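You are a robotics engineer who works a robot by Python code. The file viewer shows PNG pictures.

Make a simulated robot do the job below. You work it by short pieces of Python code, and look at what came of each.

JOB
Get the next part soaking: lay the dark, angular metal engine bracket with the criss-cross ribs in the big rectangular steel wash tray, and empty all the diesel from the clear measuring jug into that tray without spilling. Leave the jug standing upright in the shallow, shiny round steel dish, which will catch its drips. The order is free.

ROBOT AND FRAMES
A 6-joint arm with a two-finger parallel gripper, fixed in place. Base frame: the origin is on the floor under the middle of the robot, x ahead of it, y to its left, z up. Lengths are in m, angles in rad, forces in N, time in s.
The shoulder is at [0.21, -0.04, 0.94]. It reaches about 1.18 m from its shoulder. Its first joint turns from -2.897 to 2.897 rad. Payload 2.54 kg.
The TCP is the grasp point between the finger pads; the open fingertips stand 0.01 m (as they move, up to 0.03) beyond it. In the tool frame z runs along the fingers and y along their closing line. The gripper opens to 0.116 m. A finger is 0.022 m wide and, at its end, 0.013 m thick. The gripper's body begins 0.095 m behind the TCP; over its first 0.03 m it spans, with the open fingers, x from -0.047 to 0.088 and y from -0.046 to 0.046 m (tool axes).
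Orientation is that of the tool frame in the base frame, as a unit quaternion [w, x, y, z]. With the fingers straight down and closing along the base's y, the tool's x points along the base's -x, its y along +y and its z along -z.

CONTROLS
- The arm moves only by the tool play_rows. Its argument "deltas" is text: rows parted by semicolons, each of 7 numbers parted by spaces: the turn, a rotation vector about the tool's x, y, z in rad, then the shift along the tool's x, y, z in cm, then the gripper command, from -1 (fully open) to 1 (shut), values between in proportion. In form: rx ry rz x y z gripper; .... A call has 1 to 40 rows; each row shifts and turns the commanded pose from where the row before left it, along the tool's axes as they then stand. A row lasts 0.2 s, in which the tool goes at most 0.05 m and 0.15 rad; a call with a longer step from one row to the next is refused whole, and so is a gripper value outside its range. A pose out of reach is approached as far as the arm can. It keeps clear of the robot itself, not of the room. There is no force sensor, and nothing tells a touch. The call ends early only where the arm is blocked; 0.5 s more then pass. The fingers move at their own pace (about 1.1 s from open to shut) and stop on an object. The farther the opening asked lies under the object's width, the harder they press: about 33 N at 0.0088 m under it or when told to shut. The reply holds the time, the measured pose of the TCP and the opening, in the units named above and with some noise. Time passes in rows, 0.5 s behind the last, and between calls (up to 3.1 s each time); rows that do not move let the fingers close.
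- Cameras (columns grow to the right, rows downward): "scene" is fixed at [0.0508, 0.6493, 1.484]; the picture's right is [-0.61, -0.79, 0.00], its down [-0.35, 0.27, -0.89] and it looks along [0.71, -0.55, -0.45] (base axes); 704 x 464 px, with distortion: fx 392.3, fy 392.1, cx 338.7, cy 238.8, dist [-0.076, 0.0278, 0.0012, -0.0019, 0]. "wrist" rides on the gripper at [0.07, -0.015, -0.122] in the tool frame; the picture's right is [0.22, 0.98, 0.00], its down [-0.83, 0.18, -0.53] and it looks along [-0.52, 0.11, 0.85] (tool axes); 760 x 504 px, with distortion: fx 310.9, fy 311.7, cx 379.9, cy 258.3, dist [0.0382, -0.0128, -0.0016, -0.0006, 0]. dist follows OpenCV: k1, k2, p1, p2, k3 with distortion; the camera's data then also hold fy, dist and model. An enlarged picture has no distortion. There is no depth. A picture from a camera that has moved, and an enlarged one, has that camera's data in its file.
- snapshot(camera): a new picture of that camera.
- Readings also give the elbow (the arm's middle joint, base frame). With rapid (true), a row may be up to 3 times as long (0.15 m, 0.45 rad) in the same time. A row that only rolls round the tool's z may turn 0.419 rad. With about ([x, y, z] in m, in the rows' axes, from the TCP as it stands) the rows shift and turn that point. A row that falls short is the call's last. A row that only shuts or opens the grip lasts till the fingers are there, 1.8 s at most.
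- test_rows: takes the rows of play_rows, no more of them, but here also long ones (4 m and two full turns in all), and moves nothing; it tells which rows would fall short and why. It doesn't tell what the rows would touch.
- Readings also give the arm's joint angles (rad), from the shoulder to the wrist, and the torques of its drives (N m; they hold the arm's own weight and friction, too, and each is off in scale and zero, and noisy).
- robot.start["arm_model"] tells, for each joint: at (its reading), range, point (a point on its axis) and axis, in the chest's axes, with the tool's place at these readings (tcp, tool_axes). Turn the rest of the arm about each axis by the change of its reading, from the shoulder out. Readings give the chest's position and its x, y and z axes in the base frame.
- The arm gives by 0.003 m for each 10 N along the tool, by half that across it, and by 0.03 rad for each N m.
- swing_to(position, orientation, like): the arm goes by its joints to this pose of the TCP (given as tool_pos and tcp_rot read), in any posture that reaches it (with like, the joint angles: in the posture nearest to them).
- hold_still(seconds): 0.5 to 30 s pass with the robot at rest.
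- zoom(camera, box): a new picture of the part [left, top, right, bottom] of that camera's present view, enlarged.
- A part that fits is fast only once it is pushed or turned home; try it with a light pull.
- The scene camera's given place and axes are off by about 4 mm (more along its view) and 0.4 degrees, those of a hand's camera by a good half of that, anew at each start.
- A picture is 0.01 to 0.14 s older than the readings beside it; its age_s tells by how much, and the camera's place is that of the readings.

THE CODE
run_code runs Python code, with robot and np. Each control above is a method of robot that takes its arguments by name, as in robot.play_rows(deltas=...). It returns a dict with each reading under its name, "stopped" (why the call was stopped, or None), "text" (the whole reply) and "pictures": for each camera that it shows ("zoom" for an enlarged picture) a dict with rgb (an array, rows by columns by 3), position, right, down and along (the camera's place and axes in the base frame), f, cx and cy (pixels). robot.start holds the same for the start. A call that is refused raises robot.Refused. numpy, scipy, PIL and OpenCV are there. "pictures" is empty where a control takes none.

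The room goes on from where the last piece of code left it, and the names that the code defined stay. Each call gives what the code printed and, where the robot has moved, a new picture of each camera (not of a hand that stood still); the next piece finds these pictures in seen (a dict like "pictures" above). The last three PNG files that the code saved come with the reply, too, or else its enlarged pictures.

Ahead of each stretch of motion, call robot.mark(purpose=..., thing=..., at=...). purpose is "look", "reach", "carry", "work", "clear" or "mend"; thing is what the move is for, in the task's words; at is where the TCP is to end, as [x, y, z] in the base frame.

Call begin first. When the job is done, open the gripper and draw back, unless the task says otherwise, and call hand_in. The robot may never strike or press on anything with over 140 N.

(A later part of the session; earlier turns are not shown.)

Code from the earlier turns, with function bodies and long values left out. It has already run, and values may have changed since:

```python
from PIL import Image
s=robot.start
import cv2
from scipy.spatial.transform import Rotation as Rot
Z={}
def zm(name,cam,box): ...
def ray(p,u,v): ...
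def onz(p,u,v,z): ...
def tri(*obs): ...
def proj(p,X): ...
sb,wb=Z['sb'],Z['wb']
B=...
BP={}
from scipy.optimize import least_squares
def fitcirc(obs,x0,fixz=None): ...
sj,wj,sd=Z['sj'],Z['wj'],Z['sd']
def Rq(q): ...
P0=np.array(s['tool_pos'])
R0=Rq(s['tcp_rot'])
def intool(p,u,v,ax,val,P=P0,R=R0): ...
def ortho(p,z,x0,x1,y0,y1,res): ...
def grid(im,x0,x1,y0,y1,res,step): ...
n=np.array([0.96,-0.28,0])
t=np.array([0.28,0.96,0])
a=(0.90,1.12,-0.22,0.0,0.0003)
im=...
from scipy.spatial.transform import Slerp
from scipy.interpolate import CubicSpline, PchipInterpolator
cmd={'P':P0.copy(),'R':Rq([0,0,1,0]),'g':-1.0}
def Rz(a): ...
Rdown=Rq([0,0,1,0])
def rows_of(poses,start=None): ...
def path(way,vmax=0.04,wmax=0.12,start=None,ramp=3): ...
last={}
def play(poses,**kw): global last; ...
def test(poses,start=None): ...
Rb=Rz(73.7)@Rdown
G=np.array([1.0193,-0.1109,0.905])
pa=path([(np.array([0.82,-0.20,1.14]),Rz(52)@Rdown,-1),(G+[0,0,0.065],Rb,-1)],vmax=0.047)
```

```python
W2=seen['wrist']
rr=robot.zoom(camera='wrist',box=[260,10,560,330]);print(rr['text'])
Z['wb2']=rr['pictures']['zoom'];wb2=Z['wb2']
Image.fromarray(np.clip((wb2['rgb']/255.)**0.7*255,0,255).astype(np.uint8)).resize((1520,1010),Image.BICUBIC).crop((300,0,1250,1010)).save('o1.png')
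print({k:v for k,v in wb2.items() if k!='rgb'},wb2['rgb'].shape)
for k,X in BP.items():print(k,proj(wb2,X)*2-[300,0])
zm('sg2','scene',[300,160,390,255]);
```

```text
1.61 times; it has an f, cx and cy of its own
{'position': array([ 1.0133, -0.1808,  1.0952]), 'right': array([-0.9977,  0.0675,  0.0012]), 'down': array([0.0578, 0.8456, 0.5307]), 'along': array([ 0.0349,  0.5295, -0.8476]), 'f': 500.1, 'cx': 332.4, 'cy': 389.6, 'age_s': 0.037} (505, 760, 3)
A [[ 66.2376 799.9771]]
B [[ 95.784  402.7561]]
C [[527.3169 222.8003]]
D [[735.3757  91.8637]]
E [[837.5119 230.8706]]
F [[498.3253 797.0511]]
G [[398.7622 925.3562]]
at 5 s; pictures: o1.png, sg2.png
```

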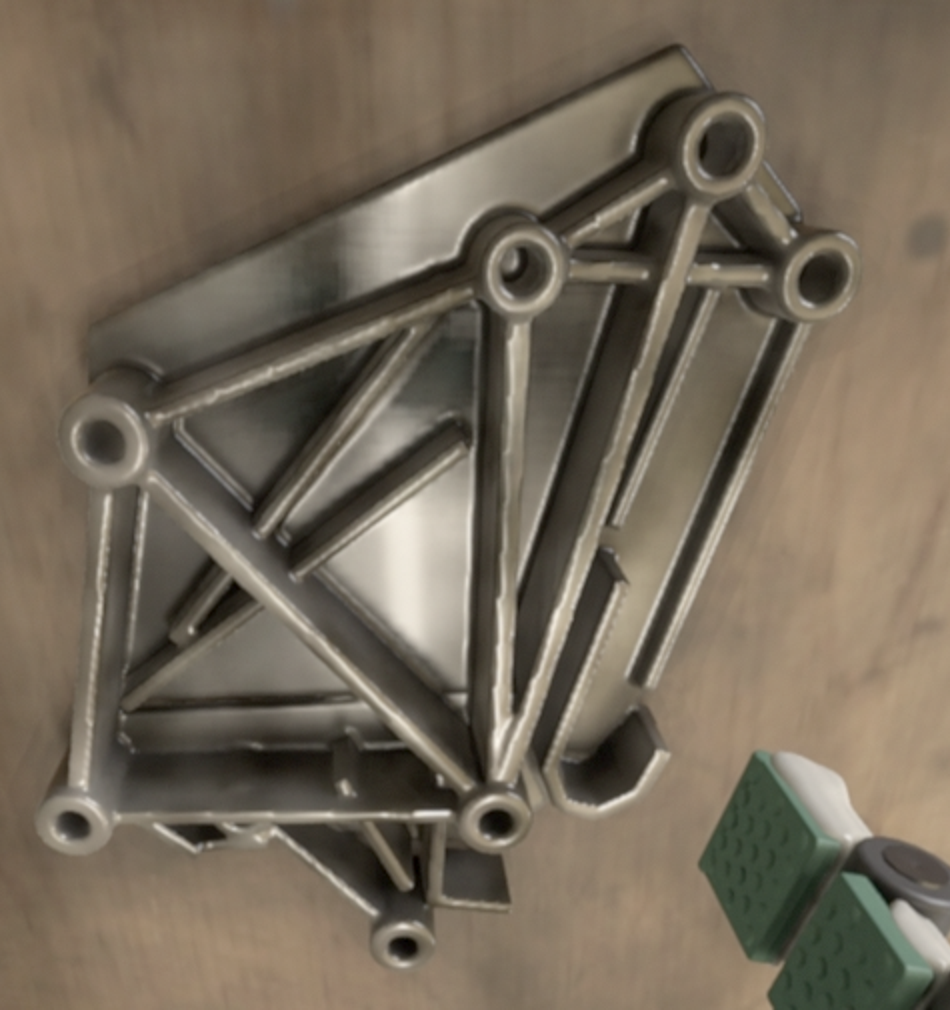

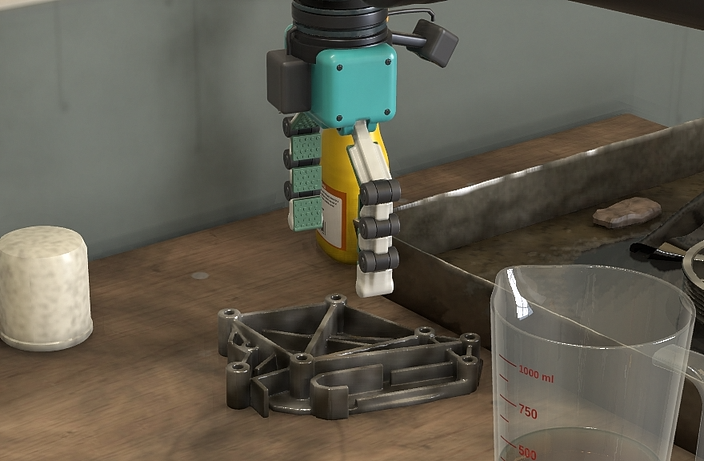

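```python
def o2(u,v): return ((u+300+0.5)/2-0.5,(v+0.5)/2-0.5)
B2={'A':(72,822),'B':(99,441),'C':(518,266),'D':(725,143),'E':(823,274),'F':(496,822),'G':(402,944)}
OBS={k:[(sb,*B[k][0]),(wb,*B[k][1]),(wb2,*o2(*B2[k]))] for k in B}
OBS['tall']=[(sb,407,262),(wb,374,237),(wb2,*o2(623,582))]
OBS['curl']=[(sb,344,301),(wb,502,232),(wb2,*o2(665,754))]
OBS['rim0']=[(sb,359,324),(wb,468,190),(wb2,*o2(651,686))]
OBS['t1']=[(Z['s2'],350,331),(Z['wt'],712,156)]
OBS['t2']=[(Z['s2'],46,189),(Z['wt'],571,463)]
OBS['sp1']=[(sb,78,101),(Z['wt'],615,457),(W2,87,178)]
OBS['sp2']=[(sj,393,450),(wj,384,9)]
OBS['sp3']=[(wb,253,40),(W2,558,86)]
OBS['hub']=[(sj,559,33),(Z['wt'],401,303)]
SC=np.array(s['pictures']['scene']['position'])
def isscene(p): return np.linalg.norm(p['position']-SC)<1e-3
def adj(p,x):
    d=x[:6] if isscene(p) else x[6:12]
    M=np.stack([p['right'],p['down'],p['along']],1)
    U,_,Vt=np.linalg.svd(M);M=U@Vt
    M2=M@Rot.from_rotvec(d[3:]).as_matrix()
    q=dict(p);q['position']=p['position']+M@d[:3];q['right'],q['down'],q['along']=M2.T;return q
def bundle(OBS,extra=None):
    keys=list(OBS);X0=np.concatenate([tri(*OBS[k])[0] for k in keys])
    sig=np.r_[[.003,.003,.005],[.005]*3,[.002,.002,.003],[.003]*3]
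    def res(x):
        out=[x[:12]/sig]
        for i,k in enumerate(keys):
            X=x[12+3*i:15+3*i]
            for p,u,v in OBS[k]:
                dist=np.linalg.norm(X-p['position'])
                sg=np.hypot(0.0008 if isscene(p) else 0.0012,0.0007/dist)
                out.append((proj(adj(p,x),X)[0]-[u,v])/p['f']/sg)
        if extra: out.append(extra(x,{k:x[12+3*i:15+3*i] for i,k in enumerate(keys)}))
        return np.concatenate(out)
    r=least_squares(res,np.r_[np.zeros(12),X0],loss='soft_l1',x_scale=0.001)
    return r.x[:12],{k:r.x[12+3*i:15+3*i] for i,k in enumerate(keys)},r
CAL,PT,rb=bundle(OBS)
print(CAL,np.sqrt((rb.fun**2).mean()))
for k,X in PT.items():print(k,X,round(X@n,4),round(X@t,4),tri(*[(adj(p,CAL),u,v) for p,u,v in OBS[k]])[1])
Pm=np.array(last['tool_pos']);Rm=Rq(last['tcp_rot'])
print(rr.keys())
print('cam in tool',Rm.T@(W2['position']-Pm), R0.T@(s['pictures']['wrist']['position']-P0))
for nm,uv in [('R tip near',(501,249)),('R tip far',(485,284)),('L tip near',(252,198)),('L tip far',(252,240))]:
    print(nm,intool(adj(W2,CAL),*uv,2,0.0065,Pm,Rm),intool(W2,*uv,2,0.0065,Pm,Rm))
g=adj(Z['sg2'],CAL)
for nm,X in [('near tip out',[0,0.069,0.01]),('far tip in',[0,-0.058,0.007])]:print(nm,proj(g,Pm+Rm@np.array(X)))
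```

```text
[-0.0007 -0.0005  0.0023 -0.0003 -0.0014 -0.0018  0.0008 -0.0021 -0.0027
  0.0007  0.0018 -0.0023] 0.2996778898476459
A [ 1.085  -0.0629  0.9134] 1.0592 0.2434 [0.0005, 0.0005, 0.0002]
B [ 1.0626 -0.1435  0.9114] 1.0603 0.1598 [0.0002, 0.0002, 0.0002]
C [ 0.9872 -0.1662  0.9063] 0.9942 0.1169 [0.0001, 0.0002, 0.0002]
D [ 0.9553 -0.1818  0.909 ] 0.968 0.093 [0.0004, 0.0002, 0.0002]
E [ 0.9347 -0.1614  0.9046] 0.9425 0.1068 [0.0004, 0.0004, 0.0002]
F [ 0.9914 -0.0579  0.9147] 0.9679 0.222 [0.0003, 0.0004, 0.0001]
G [ 1.0138 -0.0202  0.9107] 0.9789 0.2645 [0.0002, 0.0001, 0.0003]
tall [ 0.965  -0.108   0.9049] 0.9566 0.1666 [0.0006, 0.0003, 0.0003]
curl [ 0.953  -0.0675  0.9052] 0.9338 0.202 [0.0005, 0.0004, 0.0006]
rim0 [ 0.9537 -0.0769  0.8915] 0.9371 0.1932 [0.0004, 0.0001, 0.0003]
t1 [ 0.6489 -0.2084  0.9403] 0.6813 -0.0184 [0.0007, 0.0007]
t2 [ 1.1206 -0.2067  0.9395] 1.1336 0.1153 [0.0005, 0.0005]
sp1 [ 1.2179 -0.1271  0.8806] 1.2048 0.219 [0.0001, 0.0004, 0.0003]
sp2 [ 0.6823 -0.0912  0.8811] 0.6806 0.1035 [0.0, 0.0]
sp3 [ 0.9065 -0.1636  0.8811] 0.916 0.0967 [0.0002, 0.0002]
hub [ 0.8638 -0.4157  0.9506] 0.9456 -0.1572 [0.0003, 0.0003]
dict_keys(['stopped', 'text', '1.61 times; it has an f, cx and cy of its own', 'pictures'])
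cam in tool [ 0.0709 -0.0157 -0.1203] [ 0.072  -0.0155 -0.122 ]
R tip near [0.013  0.0569 0.0065] [0.0099 0.056  0.0065]
R tip far [-0.008   0.0576  0.0065] [-0.011   0.0567  0.0065]
L tip near [ 0.0133 -0.0586  0.0065] [ 0.0105 -0.0584  0.0065]
L tip far [-0.0078 -0.0586  0.0065] [-0.0104 -0.0585  0.0065]
near tip out [[374.3953 298.4345]]
far tip in [[306.7159 228.3237]]
at 5 s; pictures: none, as the robot has not moved
```

```python
c2=adj(wb2,CAL)
ab=PT['A']-PT['B'];fd=PT['F']-PT['D']
print(np.degrees(np.arctan2(ab[1],ab[0])),np.degrees(np.arctan2(fd[1],fd[0])))
for nm,uv,z in [('AB wall top',(106,495),0.909),('AB wall top',(80,785),0.911),('tall',(623,590),0.905),('tall',(556,762),0.905),('curl in',(640,708),0.905),('rim',(651,686),0.8915),('rim',(803,330),0.8915)]:
    X=onz(c2,*o2(*uv),z);print(nm,X,round(X@n,4),round(X@t,4))
nc,tc=1.0082,0.182
im=cv2.resize(np.clip((wb2['rgb']/255.)**0.7*255,0,255).astype(np.uint8),None,fx=2,fy=2,interpolation=cv2.INTER_CUBIC)
for sgn in(-1,1):
    for z,col in((0.905,(255,0,0)),(0.893,(0,255,0))):
        q=[ (nc+sgn*a)*n+(tc+b)*t+[0,0,z] for a,b in[(0.058,-.011),(0.071,-.011),(0.071,.011),(0.058,.011)]]
        cv2.polylines(im,[np.round(proj(c2,q)*2+0.5).astype(np.int32)],True,col,1)
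Image.fromarray(im[:,200:1250]).save('o1.png')
```

```text
74.49070008987738 73.75460236040946
AB wall top [ 1.0641 -0.1331  0.909 ] 1.0588 0.1702
AB wall top [ 1.082 -0.071  0.911] 1.0586 0.2348
tall [ 0.965  -0.1062  0.905 ] 0.9561 0.1682
tall [ 0.977  -0.0664  0.905 ] 0.9565 0.2098
curl in [ 0.9594 -0.0789  0.905 ] 0.9431 0.1929
rim [ 0.9536 -0.0771  0.8915] 0.937 0.193
rim [ 0.9315 -0.1506  0.8915] 0.9364 0.1163
at 5 s; pictures: o1.png
```

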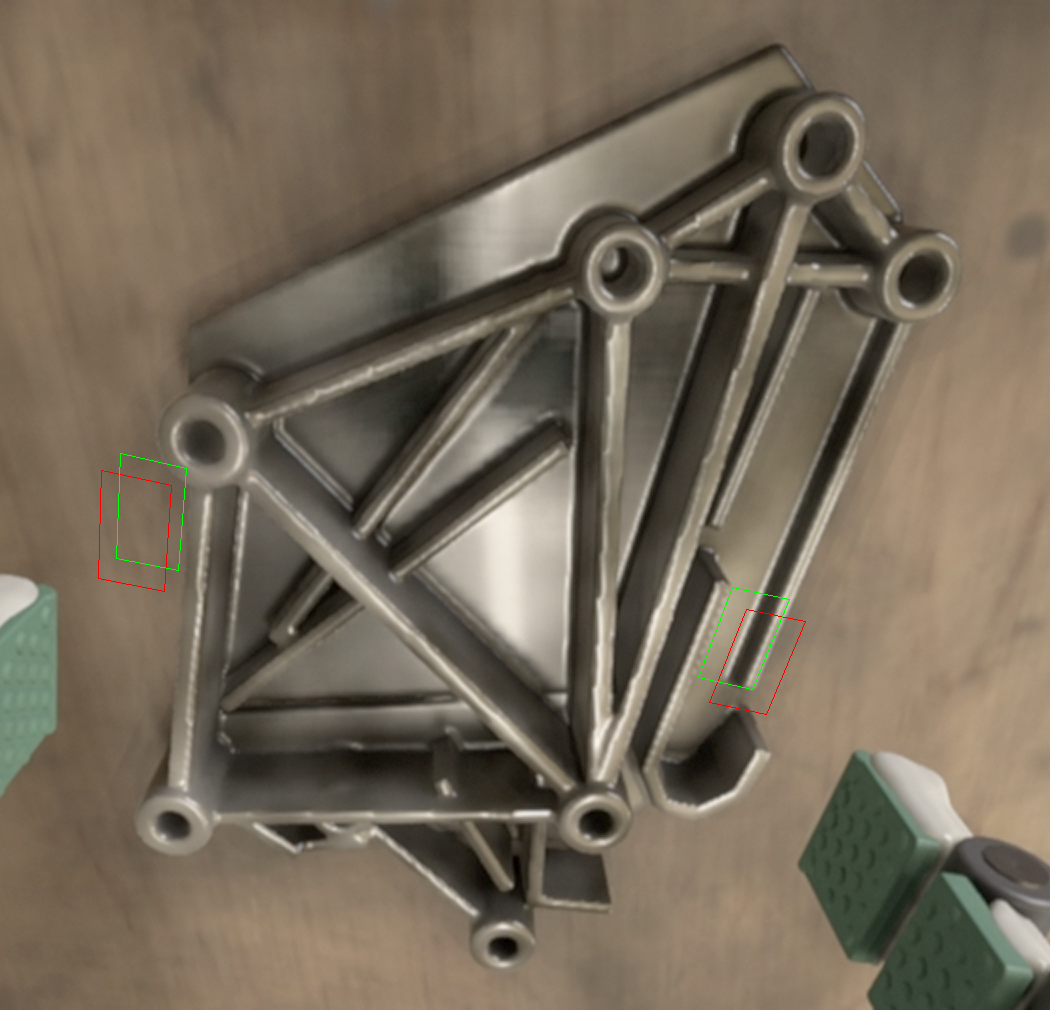

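```python
for i in range(4):
    q=robot.snapshot(camera='wrist');p=q['pictures']['wrist'];print(p['position'],p['along'],p['right'],q.get('tool_pos'),q['text'][:80].replace('\n',' | '))
print(W2['position'],W2['along'],W2['right'])
print(test([(cmd['P']+[0,0,-0.03],Rb,-1)]).keys())
```

```text
[ 1.0133 -0.1808  1.0952] [ 0.0349  0.5295 -0.8476] [-0.9977  0.0675  0.0012] None taken
[ 1.0133 -0.1808  1.0952] [ 0.0349  0.5295 -0.8476] [-0.9977  0.0675  0.0012] None taken
[ 1.0133 -0.1808  1.0952] [ 0.0349  0.5295 -0.8476] [-0.9977  0.0675  0.0012] None taken
[ 1.0133 -0.1808  1.0952] [ 0.0349  0.5295 -0.8476] [-0.9977  0.0675  0.0012] None taken
[ 1.0133 -0.1808  1.0952] [ 0.0349  0.5295 -0.8476] [-0.9977  0.0675  0.0012]
every row is in reach
dict_keys(['stopped', 'text', 'every row is in reach', 'pictures'])
at 5 s; pictures: scene, wrist
```

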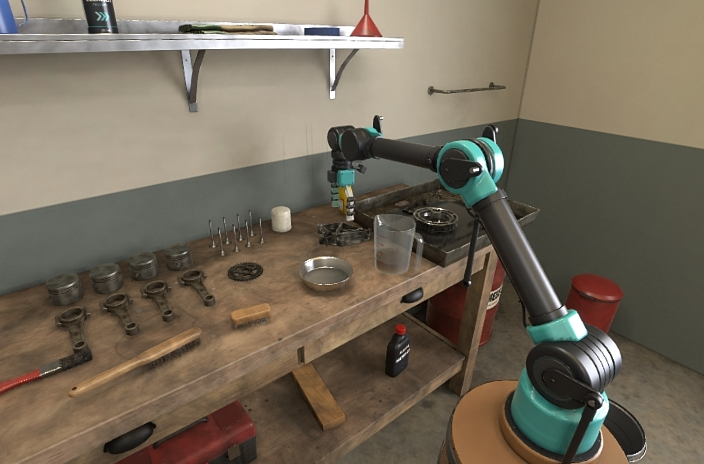

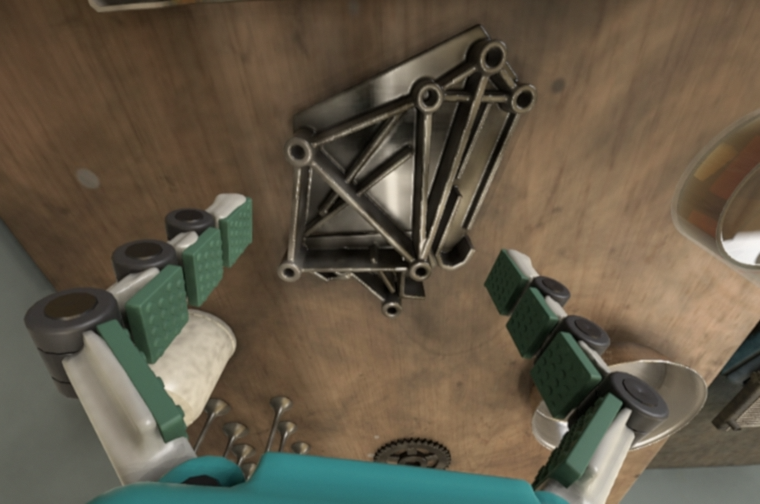

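```python
cmd['P']=np.array([1.0180,-0.1093,0.9733])
fc=Pm+Rm@np.array([0.0026,-0.0007,0])
tgt=1.0082*n+0.184*t
d=np.r_[(tgt-fc)[:2],0];print(d)
G=cmd['P']+d;G[2]=0.906;print(G)
robot.mark(purpose='reach',thing='engine bracket',at=G.tolist())
r=play(path([(np.r_[G[:2],0.94],Rb,-1),(G,Rb,-1)],vmax=0.02,ramp=2))
zm('a','wrist',[180,100,600,380]);zm('b','scene',[305,195,385,258]);
```

```text
[0.0016 0.0058 0.    ]
[ 1.0196 -0.1035  0.906 ]
clock: 6.7
tool_pos: [1.0215, -0.1035, 0.911]
tcp_rot: [0.004, -0.601, 0.799, -0.01]
finger_gap: 0.1163
joint angles: [0.077, 0.812, 0.0, 1.798, -0.009, 1.552, -1.365]
joint torques: [0.55, -36.11, 0.36, -12.97, -0.05, 1.52, 0.16]
elbow: [0.5317, -0.0653, 1.2435]
joints allow a turn about the tool's z of: [4.363, -1.571]
chest position: [0.2108, 0.0, 0.9397]
chest axes: [[1.0, 0.0, -0.0008], [0.0, 1.0, 0.0003], [0.0008, -0.0003, 1.0]]
n 6 err mm [ 1.9 -0.   5. ] rot deg [-0.64 -1.05  0.2 ] stopped None
at 7 s; pictures: scene, wrist, a.png, b.png
```

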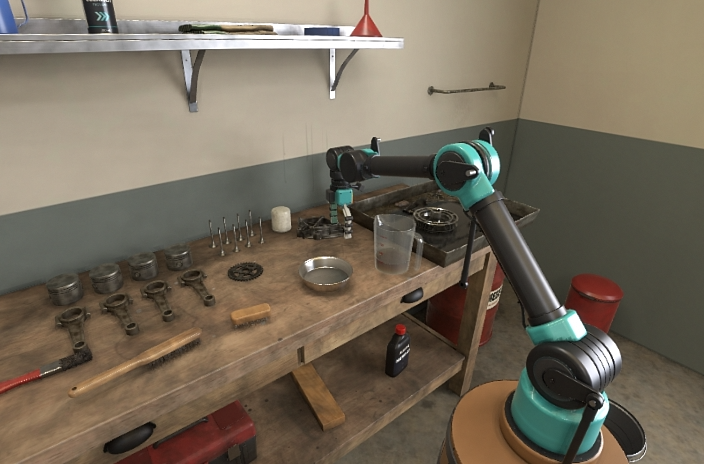

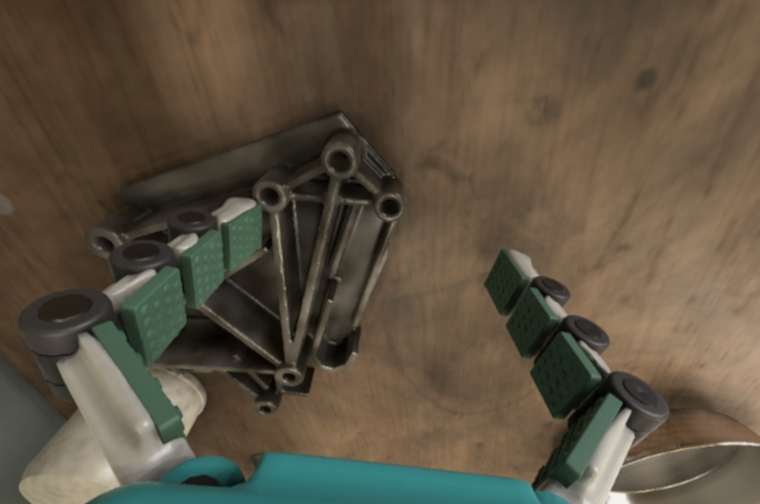

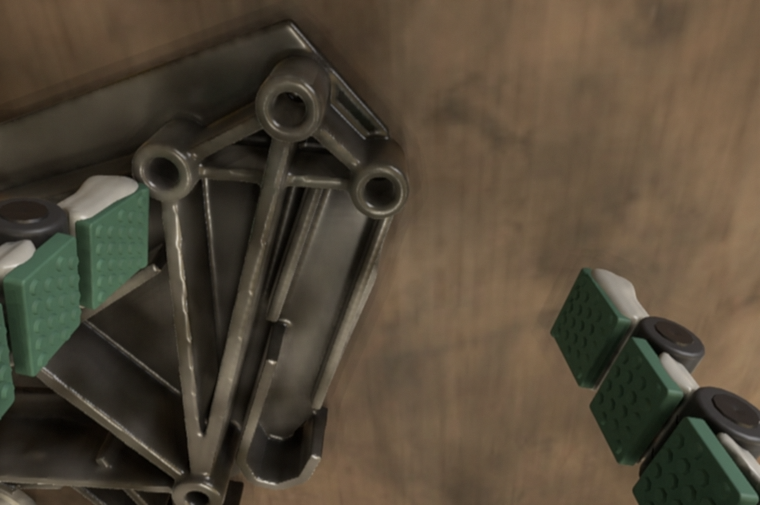

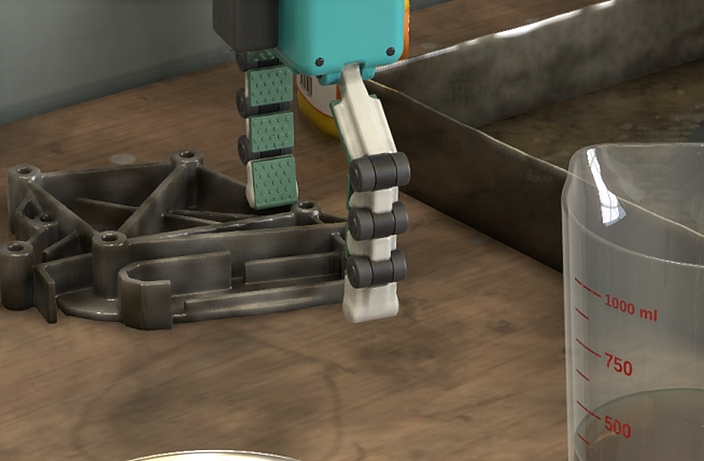

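```python
W3=seen['wrist'];S3=seen['scene']
za,zb=Z['a'],Z['b']
N={'C':[(za,165,166),(zb,305,206)],'F':[(za,198,494),(zb,109,238)],'B':[(W3,103,241),(zb,186,155)],'G':[(W3,266,406),(zb,16,247)]}
NP={}
for k,o in N.items():
    X,e=tri(*[(adj(p,CAL),u,v) for p,u,v in o]);NP[k]=X;print(k,X,e,'moved',X-PT[k],round((X-PT[k])@n,4),round((X-PT[k])@t,4))
for k,uv in [('D',(290,109)),('E',(380,191))]:
    X=onz(adj(za,CAL),*uv,PT[k][2]);print(k,X,X-PT[k])
X=onz(adj(zb,CAL),24,171,PT['A'][2]);print('A',X,X-PT['A'])
a=s['pictures']['scene']['rgb'][170:290,220:400];b=S3['rgb'][170:290,220:400]
Image.fromarray(cv2.resize(np.vstack([a,b]),None,fx=4,fy=4,interpolation=cv2.INTER_CUBIC)).save('o1.png')
zm('c','scene',[265,195,365,255]);
zm('d','wrist',[70,100,420,430]);
```

```text
C [ 1.0661 -0.1333  0.9051] [0.0007, 0.0007] moved [ 0.0789  0.0328 -0.0012] 0.0666 0.0536
F [ 1.0786 -0.0255  0.914 ] [0.0001, 0.0001] moved [ 0.0872  0.0323 -0.0007] 0.0747 0.0555
B [ 1.1445 -0.1168  0.9104] [0.0002, 0.0002] moved [ 0.0819  0.0267 -0.001 ] 0.0711 0.0485
G [1.1032 0.0106 0.9101] [0.0005, 0.0005] moved [ 0.0894  0.0307 -0.0006] 0.0772 0.0545
D [ 1.0332 -0.1466  0.909 ] [0.0779 0.0352 0.    ]
E [ 1.0143 -0.1245  0.9046] [0.0796 0.0369 0.    ]
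A [ 1.1711 -0.0372  0.9134] [0.0862 0.0257 0.    ]
at 7 s; pictures: o1.png, c.png, d.png
```

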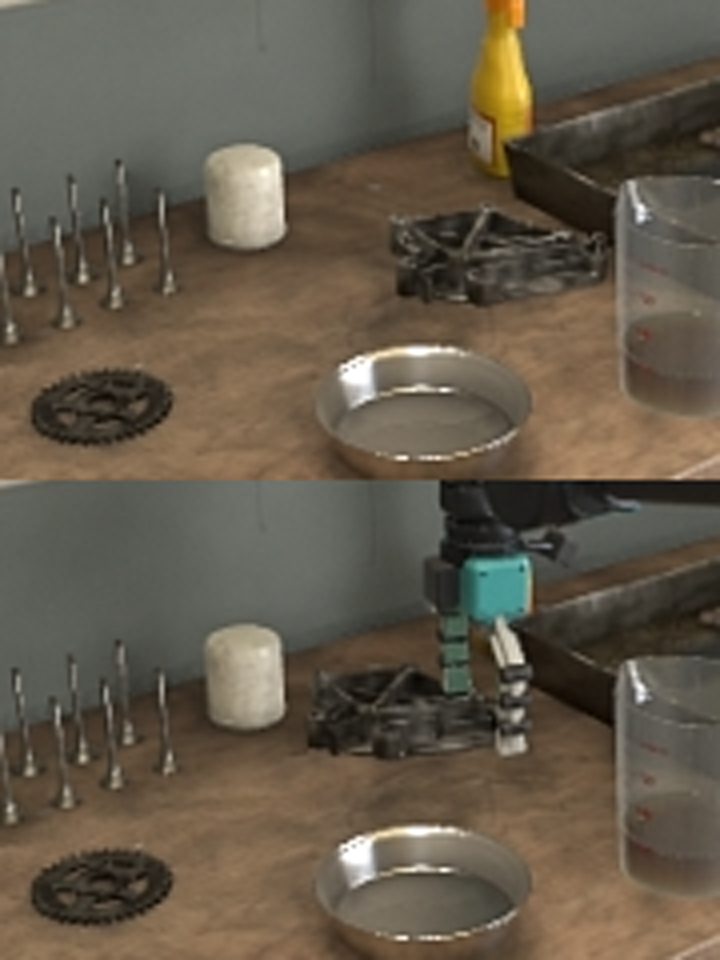

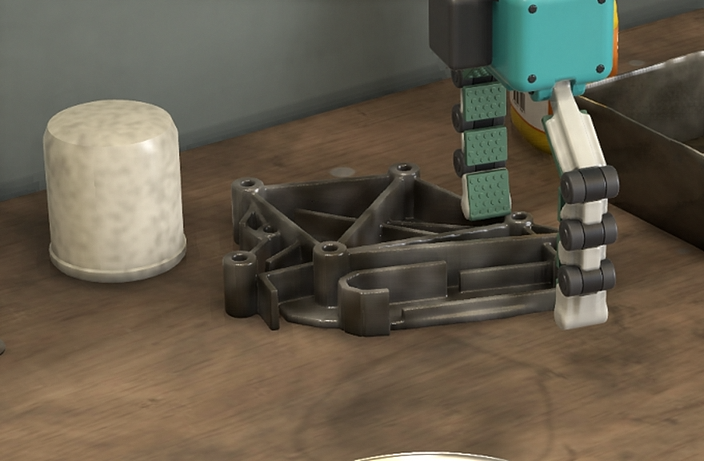

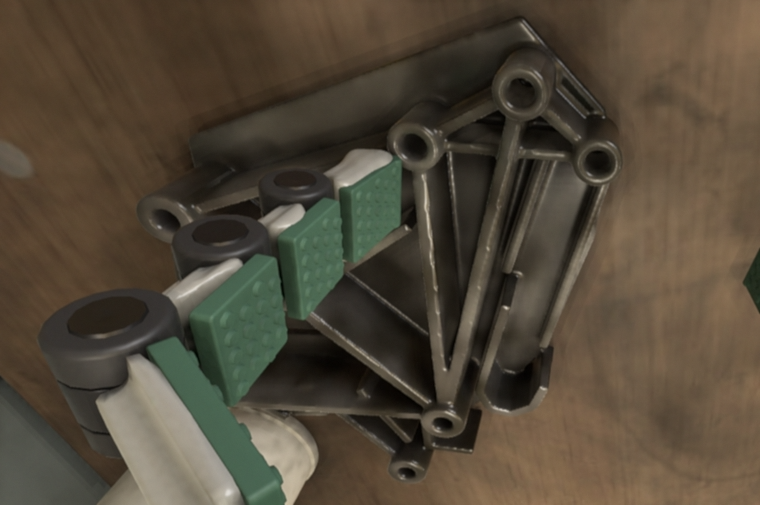

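```python
def fitpose(obs,x0=(0,0,0)):
    c=np.array([1.0193,-0.1109,0])
    def T(x,X): return Rz(x[2])@(X-c)+c+[x[0],x[1],0]
    def res(x): return np.concatenate([(proj(adj(p,CAL),T(x,PT[k]))[0]-[u,v])/p['f']*np.linalg.norm(PT[k]-p['position'])*1000 for k,p,u,v in obs])
    r=least_squares(res,x0);print('fit',r.x,'res mm',r.fun.round(1));return r.x,(lambda X:T(r.x,X))
zc,zd=Z['c'],Z['d']
xb,Tb=fitpose([('A',zc,248,183),('B',zc,404,168),('C',zc,519,217),('F',zc,330,247),('G',zc,239,257),('B',zd,166,217),('C',zd,416,146),('D',zd,522,91),('E',zd,597,162),('F',zd,443,423),('G',zd,407,469)],(0.08,0.03,-4))
Rb2=Rz(73.9+xb[2])@Rdown
G2=Tb(1.0082*n+0.184*t)-Rb2@np.array([0.0026,-0.0007,0]);G2[2]=0.906;print(G2)
print('filter',onz(adj(zc,CAL),118,258,0.88))
pa=path([(cmd['P']+[0.002,0,0.03],Rb,-1),(np.r_[(G2[:2]+cmd['P'][:2])/2,0.946],Rz(73.7+xb[2]/2)@Rdown,-1),(np.r_[G2[:2],0.94],Rb2,-1)],vmax=0.025,ramp=2)
test(pa);print(np.array([p[0] for p in pa]))
```

```text
fit [ 0.0829  0.0305 -4.2887] res mm [ 0.1  0.2  0.1 -0.2  0.2 -0.4 -0.1  0.2  0.6 -0.3  0.5  0.6 -1.  -0.3
 -0.1  0.7  0.6  0.1  0.1 -0.5 -0.4  0.2]
[ 1.103  -0.0725  0.906 ]
filter [1.1966 0.0273 0.88  ]
every row is in reach
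[[ 1.0197 -0.1035  0.9129]
 [ 1.0208 -0.1035  0.9313]
 [ 1.0369 -0.0977  0.9431]
 [ 1.0582 -0.0892  0.9459]
 [ 1.0797 -0.0811  0.9451]
 [ 1.0967 -0.0748  0.9419]
 [ 1.103  -0.0725  0.94  ]]
at 7 s; pictures: scene, wrist
```

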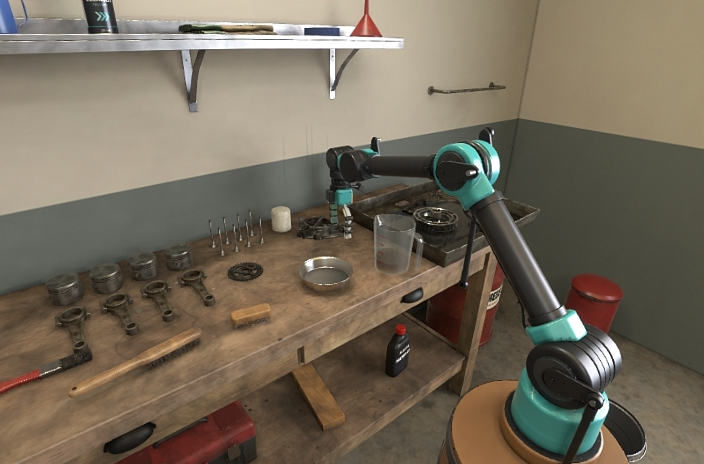

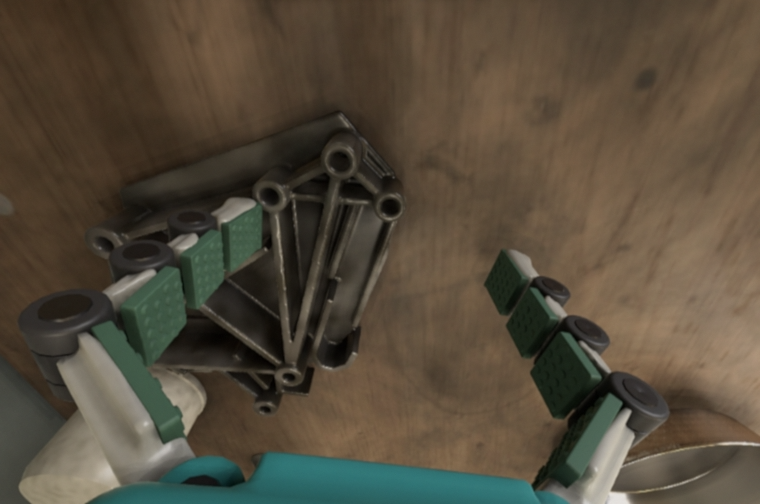

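```python
robot.mark(purpose='mend',thing='engine bracket',at=G2.tolist())
pa=path([(cmd['P']+[0.002,0,0.03],Rb,-1),(np.r_[(G2[:2]+cmd['P'][:2])/2,0.944],Rz(73.7+xb[2]/2)@Rdown,-1),(np.r_[G2[:2],0.935],Rb2,-1)],vmax=0.025,ramp=2)
r=play(pa)
za=zm('a','wrist',[180,60,600,380]);zb=zm('b','scene',[280,195,360,258]);
for k in PT:
    if len(k)==1:print(k,proj(adj(za,CAL),Tb(PT[k])).round(0),proj(adj(zb,CAL),Tb(PT[k])).round(0))
```

```text
clock: 8.6
tool_pos: [1.102, -0.0742, 0.9349]
tcp_rot: [-0.002, -0.569, 0.822, -0.001]
finger_gap: 0.116
joint angles: [0.037, 1.112, 0.0, 1.457, -0.003, 1.571, -1.248]
joint torques: [0.58, -44.71, 0.55, -16.81, -0.17, 0.07, 0.13]
elbow: [0.6055, -0.0567, 1.138]
joints allow a turn about the tool's z of: [4.189, -1.745]
chest position: [0.211, 0.0003, 0.9383]
chest axes: [[1.0, 0.0001, -0.0013], [-0.0001, 1.0, 0.0003], [0.0013, -0.0003, 1.0]]
n 7 err mm [-1.  -1.7 -0.1] rot deg [-0.22  0.12 -0.23] stopped None
A [[187. 380.]] [[208. 171.]]
B [[194. 155.]] [[370. 154.]]
C [[458.  46.]] [[489. 205.]]
D [[594. -36.]] [[553. 215.]]
E [[651.  51.]] [[542. 248.]]
F [[440. 380.]] [[293. 237.]]
G [[383. 447.]] [[200. 246.]]
at 9 s; pictures: scene, wrist, a.png, b.png
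```

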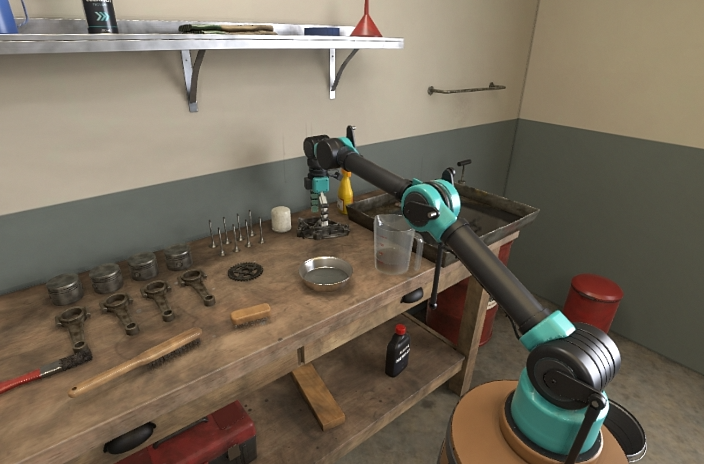

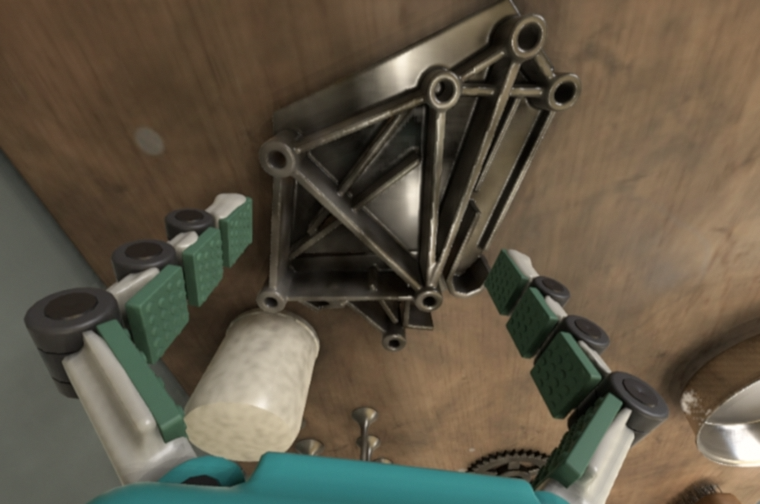

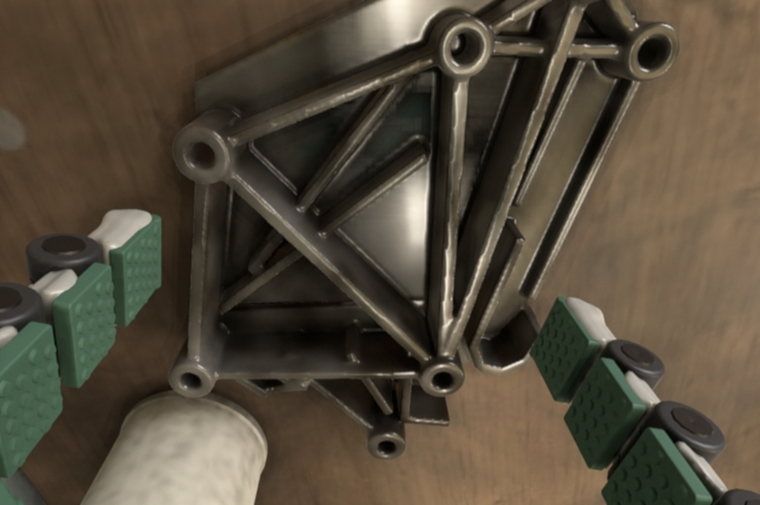

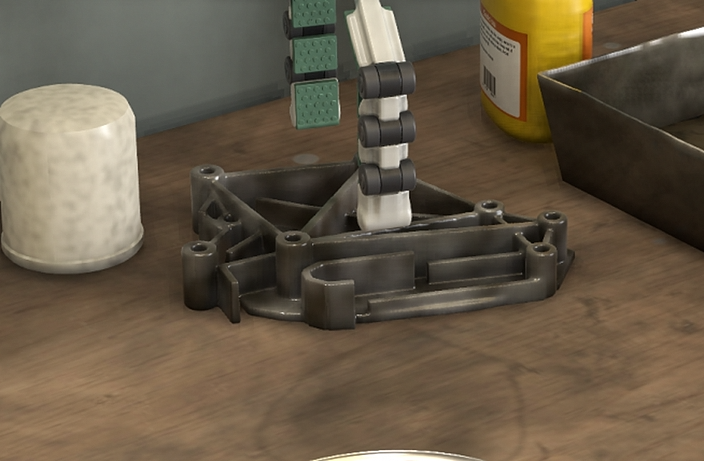

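```python
W4=seen['wrist'];S4=seen['scene']
xb,Tb=fitpose([('A',za,191,378),('B',za,203,154),('C',za,463,46),('E',za,654,52),('F',za,441,380),('G',za,386,446)],xb)
Pm=np.array(last['tool_pos']);Rm=Rq(last['tcp_rot'])
ca=adj(za,CAL)
# finger tips in the world as this picture sees them
tips=[intool(ca,*uv,2,0.0065,Pm,Rm) for uv in [(558,298),(531,352),(161,216),(161,287)]]
print(np.array(tips));fc=Pm+Rm@np.mean(tips,0)
tg=Tb(1.0082*n+0.184*t);print('fc',fc,'tg',tg,'d',(tg-fc)[:2])
for E,q1,uv in [((0.1678,0.0572,1.3706),1.145,(641,373)),((0.5262,-0.0646,1.253),0.086,(466,282)),((0.6055,-0.0567,1.138),0.037,(433,305))]:
    o,dd=ray(S4,*uv);lat=np.array([np.sin(q1),np.cos(q1),0]);rad=np.array([np.cos(q1),-np.sin(q1),0])
    for off in(-0.1,-0.07,0.07):
        X=o+dd*(off-(o-E)@lat)/(dd@lat);print(off,X,'rel',((X-E)@rad).round(3),(X-E)[2].round(3),np.hypot((X-E)@rad,(X-E)[2]).round(3))
zm('c','scene',[370,150,520,320]);
```

```text
fit [ 0.0817  0.0306 -4.4736] res mm [-0.6  0.6 -1.3  0.2  0.1 -0.1  0.9 -0.1  0.6  0.2 -0.3  0.4]
[[ 0.0115  0.059   0.0065]
 [-0.009   0.0591  0.0065]
 [ 0.012  -0.0566  0.0065]
 [-0.0106 -0.0565  0.0065]]
fc [ 1.1005 -0.0747  0.9284] tg [ 1.1015 -0.0751  0.    ] d [ 0.0011 -0.0004]
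-0.1 [ 0.1062 -0.0491  0.9919] rel 0.071 -0.379 0.385
-0.07 [0.0992 0.0389 1.0539] rel -0.012 -0.317 0.317
0.07 [0.0666 0.4497 1.3434] rel -0.399 -0.027 0.4
-0.1 [ 0.5419 -0.1663  0.9094] rel 0.024 -0.344 0.344
-0.07 [ 0.5227 -0.1346  0.9317] rel 0.003 -0.321 0.321
0.07 [0.4335 0.0137 1.0362] rel -0.099 -0.217 0.238
-0.1 [ 0.6324 -0.1578  0.7852] rel 0.031 -0.353 0.354
-0.07 [ 0.6102 -0.1269  0.8119] rel 0.007 -0.326 0.326
0.07 [0.5065 0.017  0.9366] rel -0.102 -0.201 0.226
at 9 s; pictures: c.png
```

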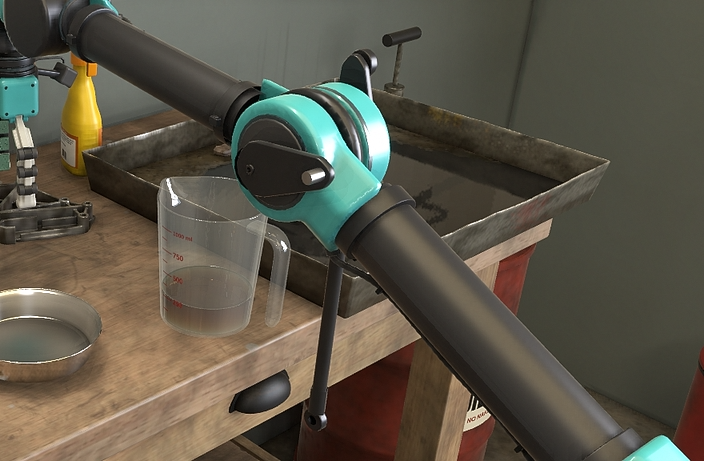

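```python
G2=cmd['P']+[0.0008,-0.0002,0];G2[2]=0.906
robot.mark(purpose='reach',thing='engine bracket',at=G2.tolist())
r=play(path([(G2,Rb2,-1)],vmax=0.013,ramp=1.5))
za=zm('a','wrist',[180,60,600,380]);zb=zm('b','scene',[280,195,360,258]);
```

```text
clock: 9.7
tool_pos: [1.1039, -0.0745, 0.907]
tcp_rot: [-0.002, -0.57, 0.822, -0.001]
finger_gap: 0.116
joint angles: [0.037, 1.108, 0.0, 1.532, -0.003, 1.571, -1.248]
joint torques: [0.26, -43.85, 0.29, -17.1, -0.14, 0.12, 0.12]
elbow: [0.6066, -0.055, 1.1388]
joints allow a turn about the tool's z of: [4.189, -1.745]
chest position: [0.211, 0.0003, 0.9383]
chest axes: [[1.0, 0.0, -0.0012], [0.0, 1.0, 0.0003], [0.0012, -0.0003, 1.0]]
n 4 err mm [ 0.1 -1.8  1. ] rot deg [-0.22  0.12 -0.13] stopped None
at 10 s; pictures: scene, wrist, a.png, b.png
```

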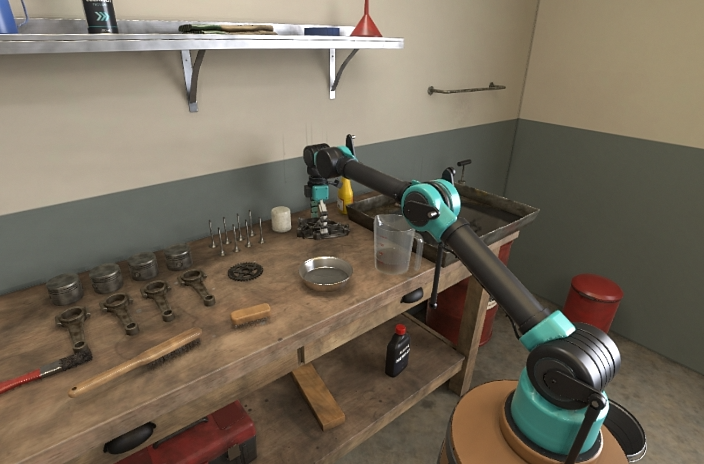

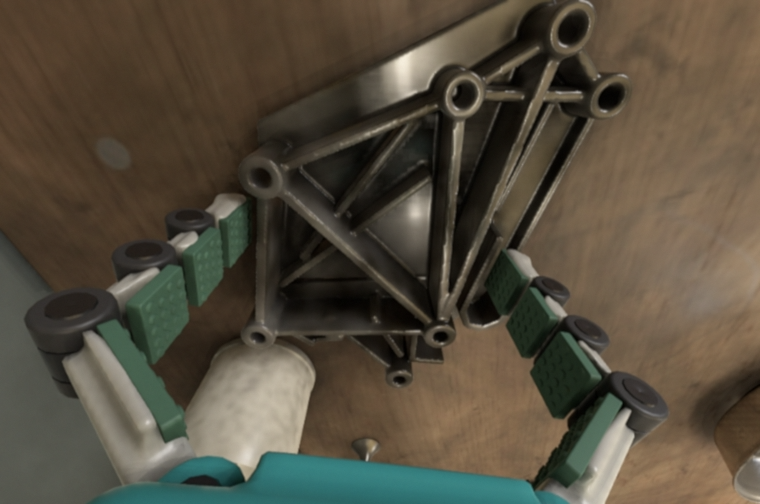

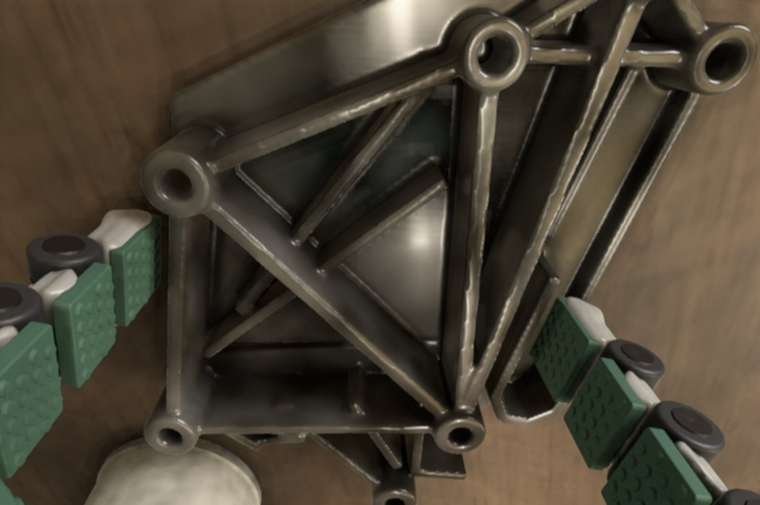

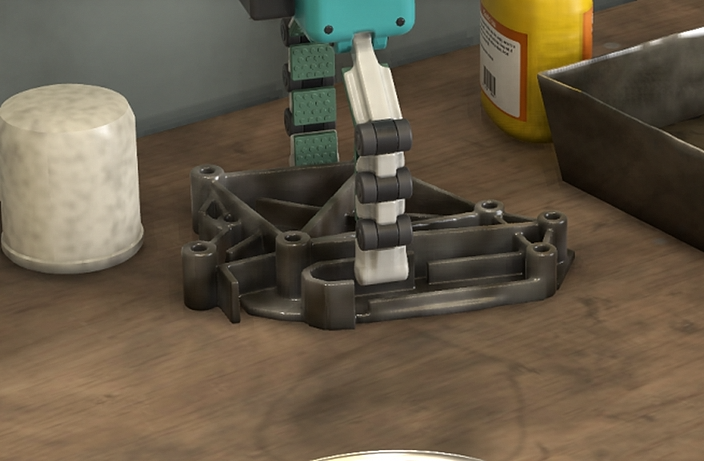

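```python
p=cmd['P']+[0,0,-0.002]
r=play([(p,Rb2,-1),(p,Rb2,1)])
za=zm('a','wrist',[180,60,600,380]);zb=zm('b','scene',[280,195,360,258]);
```

```text
clock: 11.1
tool_pos: [1.1038, -0.0733, 0.9055]
tcp_rot: [0.0, -0.569, 0.822, 0.001]
finger_gap: 0.1071
joint angles: [0.038, 1.11, 0.0, 1.536, 0.002, 1.571, -1.25]
joint torques: [0.62, -42.36, 0.73, -17.58, 0.14, 0.11, 0.08]
elbow: [0.611, -0.0546, 1.1384]
joints allow a turn about the tool's z of: [4.189, -1.745]
chest position: [0.2108, 0.0003, 0.9384]
chest axes: [[1.0, 0.0, -0.0011], [0.0, 1.0, 0.0003], [0.0011, -0.0003, 1.0]]
n 2 err mm [ 0.  -0.6  1.5] rot deg [ 0.09  0.07 -0.23] stopped None
at 11 s; pictures: scene, wrist, a.png, b.png
```

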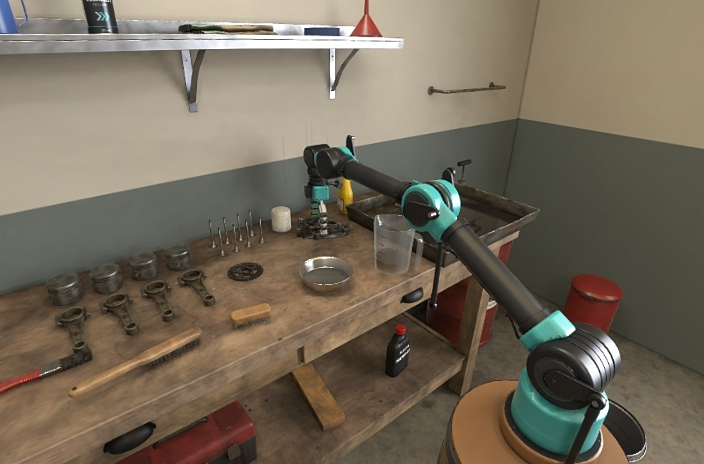

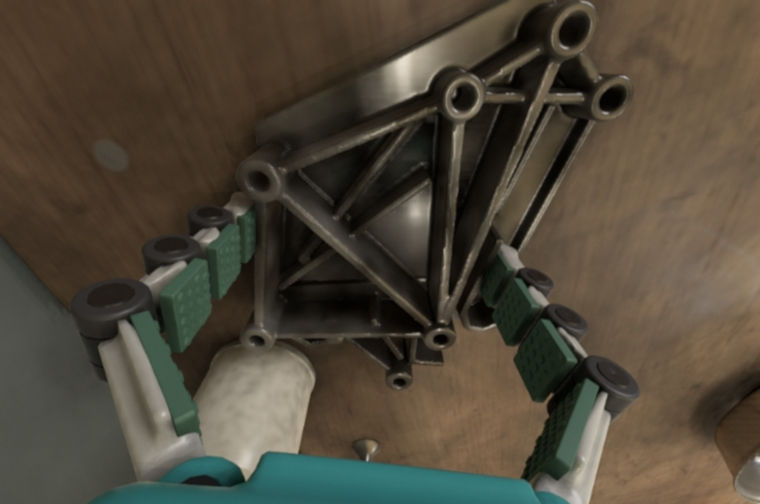

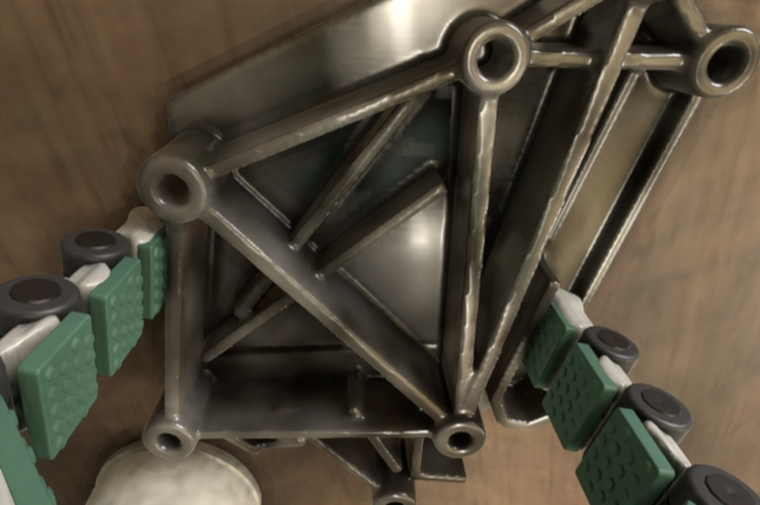

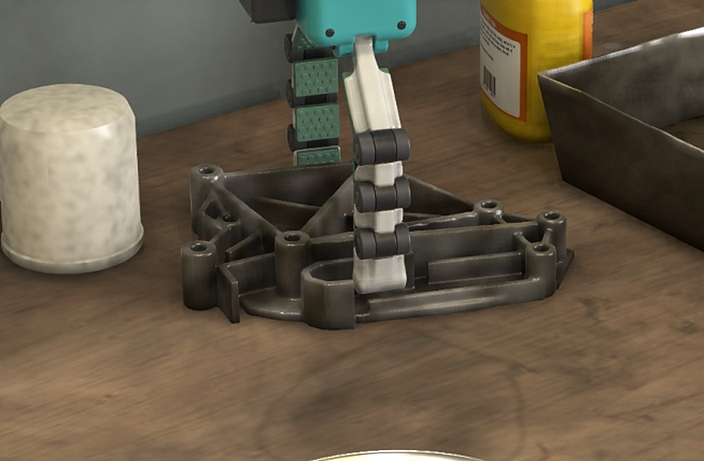

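```python
Wg=seen['wrist']
PL=np.array([0.80,-0.63,0.909])
robot.mark(purpose='carry',thing='engine bracket',at=PL.tolist())
p=cmd['P'].copy()
pa=path([(p+[-0.004,0,0.03],Rb2,1),(p+[-0.04,-0.008,0.09],Rb2,1)],vmax=0.025,ramp=2)
r=play(pa)
zb=zm('b','scene',[280,170,390,258]);
```

```text
clock: 12.7
tool_pos: [1.0634, -0.0841, 0.9938]
tcp_rot: [0.001, -0.57, 0.822, 0.0]
finger_gap: 0.1071
joint angles: [0.051, 0.941, 0.0, 1.473, 0.002, 1.567, -1.264]
joint torques: [0.71, -42.93, 0.59, -18.62, -0.07, 0.1, 0.11]
elbow: [0.568, -0.0586, 1.1981]
joints allow a turn about the tool's z of: [4.189, -1.745]
chest position: [0.2111, 0.0002, 0.9383]
chest axes: [[1.0, 0.0001, -0.0014], [-0.0001, 1.0, 0.0004], [0.0014, -0.0004, 1.0]]
n 6 err mm [-0.4 -3.4 -0.2] rot deg [ 0.07 -0.09 -0.13] stopped None
at 13 s; pictures: scene, wrist, b.png
```

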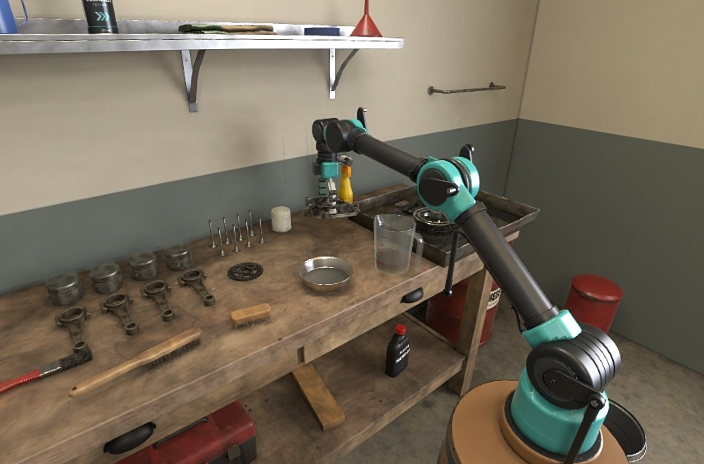

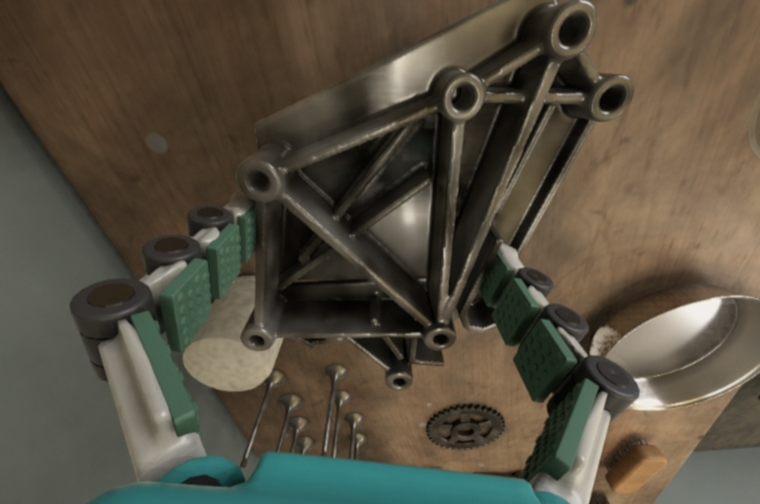

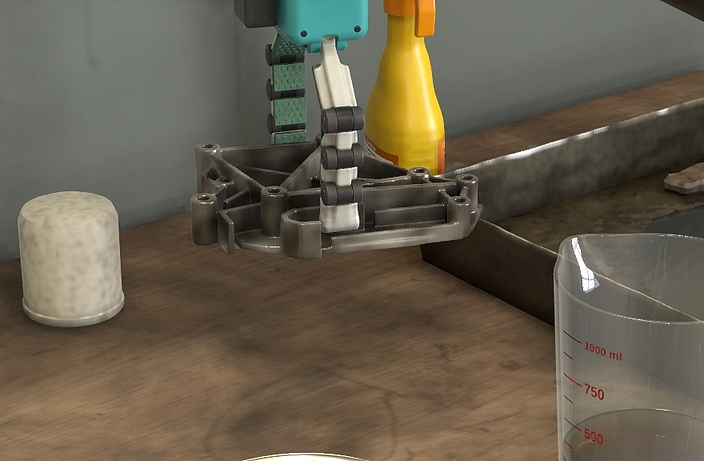

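```python
Rp=Rz(25)@Rdown
out=np.array([[-(X@t-0.184),-(X@n-1.0082),0.025] for k,X in PT.items() if len(k)==1]+[[0.115,0.035,0.025],[0.03,-0.058,0.025],[-0.02,0.078,0.025]])
print('outline',(PL+out@Rp.T).min(0),(PL+out@Rp.T).max(0),'to pulley',np.linalg.norm((PL+out@Rp.T)[:,:2]-[0.864,-0.416],axis=1).min())
pa=path([(np.array([0.995,-0.22,1.035]),Rz(58)@Rdown,1),(np.array([0.88,-0.50,1.03]),Rz(34)@Rdown,1),(np.array([0.805,-0.625,0.985]),Rp,1),(np.r_[PL[:2],0.935],Rp,1)],vmax=0.04,ramp=3)
for p,R,g in pa:
    o=p+out@R.T;print(p,'jug',np.linalg.norm(o[:,:2]-[0.77,-0.097],axis=1).min().round(3),'bottle',np.linalg.norm(o[:,:2]-[1.19,-0.26],axis=1).min().round(3),'pulley',np.linalg.norm(o[:,:2]-[0.864,-0.416],axis=1).min().round(3))
q=test(pa)
if 'every row is in reach' in q['text']: r=play(pa)
zb=zm('b','scene',[420,160,550,260]);
```

```text
outline [ 0.681  -0.6952  0.884 ] [ 0.8754 -0.5509  0.884 ] to pulley 0.15346722753695202
[ 1.0604 -0.0872  0.9967] jug 0.205 bottle 0.151 pulley 0.264
[ 1.0514 -0.1045  1.004 ] jug 0.199 bottle 0.143 pulley 0.245
[ 1.0369 -0.1329  1.0155] jug 0.192 bottle 0.136 pulley 0.215
[ 1.0203 -0.1664  1.0268] jug 0.19 bottle 0.138 pulley 0.179
[ 1.0037 -0.201   1.0339] jug 0.183 bottle 0.14 pulley 0.143
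[ 0.9877 -0.2365  1.035 ] jug 0.182 bottle 0.135 pulley 0.107
[ 0.9727 -0.2726  1.0348] jug 0.189 bottle 0.141 pulley 0.073
[ 0.9584 -0.309   1.0345] jug 0.204 bottle 0.159 pulley 0.041
[ 0.9445 -0.3455  1.0341] jug 0.223 bottle 0.184 pulley 0.025
[ 0.9307 -0.382   1.0334] jug 0.247 bottle 0.216 pulley 0.009
[ 0.9164 -0.4183  1.0326] jug 0.273 bottle 0.247 pulley 0.037
[ 0.9013 -0.4543  1.0316] jug 0.3 bottle 0.272 pulley 0.036
[ 0.885  -0.4898  1.0304] jug 0.329 bottle 0.302 pulley 0.007
[ 0.8671 -0.5243  1.0278] jug 0.358 bottle 0.334 pulley 0.039
[ 0.8479 -0.5578  1.0214] jug 0.387 bottle 0.369 pulley 0.075
[ 0.8284 -0.59    1.0114] jug 0.417 bottle 0.405 pulley 0.111
[ 0.8094 -0.6192  0.9941] jug 0.444 bottle 0.438 pulley 0.142
[ 0.8015 -0.6286  0.9635] jug 0.453 bottle 0.45 pulley 0.152
[ 0.8001 -0.6299  0.9428] jug 0.454 bottle 0.452 pulley 0.153
[ 0.8   -0.63   0.935] jug 0.454 bottle 0.452 pulley 0.153
every row is in reach
clock: 17.7
tool_pos: [0.801, -0.6294, 0.9358]
tcp_rot: [0.0, -0.217, 0.976, 0.0]
finger_gap: 0.1071
joint angles: [0.784, 0.869, 0.0, 1.681, 0.0, 1.569, -1.222]
joint torques: [0.16, -42.02, 0.42, -18.45, -0.2, 0.01, 0.15]
elbow: [0.4523, -0.2792, 1.2276]
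joints allow a turn about the tool's z of: [4.189, -1.745]
chest position: [0.2114, -0.0013, 0.9389]
chest axes: [[1.0, 0.0, -0.0011], [0.0, 1.0, 0.0022], [0.0011, -0.0022, 1.0]]
n 20 err mm [1.  0.6 0.8] rot deg [0.   0.   0.07] stopped None
at 18 s; pictures: scene, wrist, b.png
```

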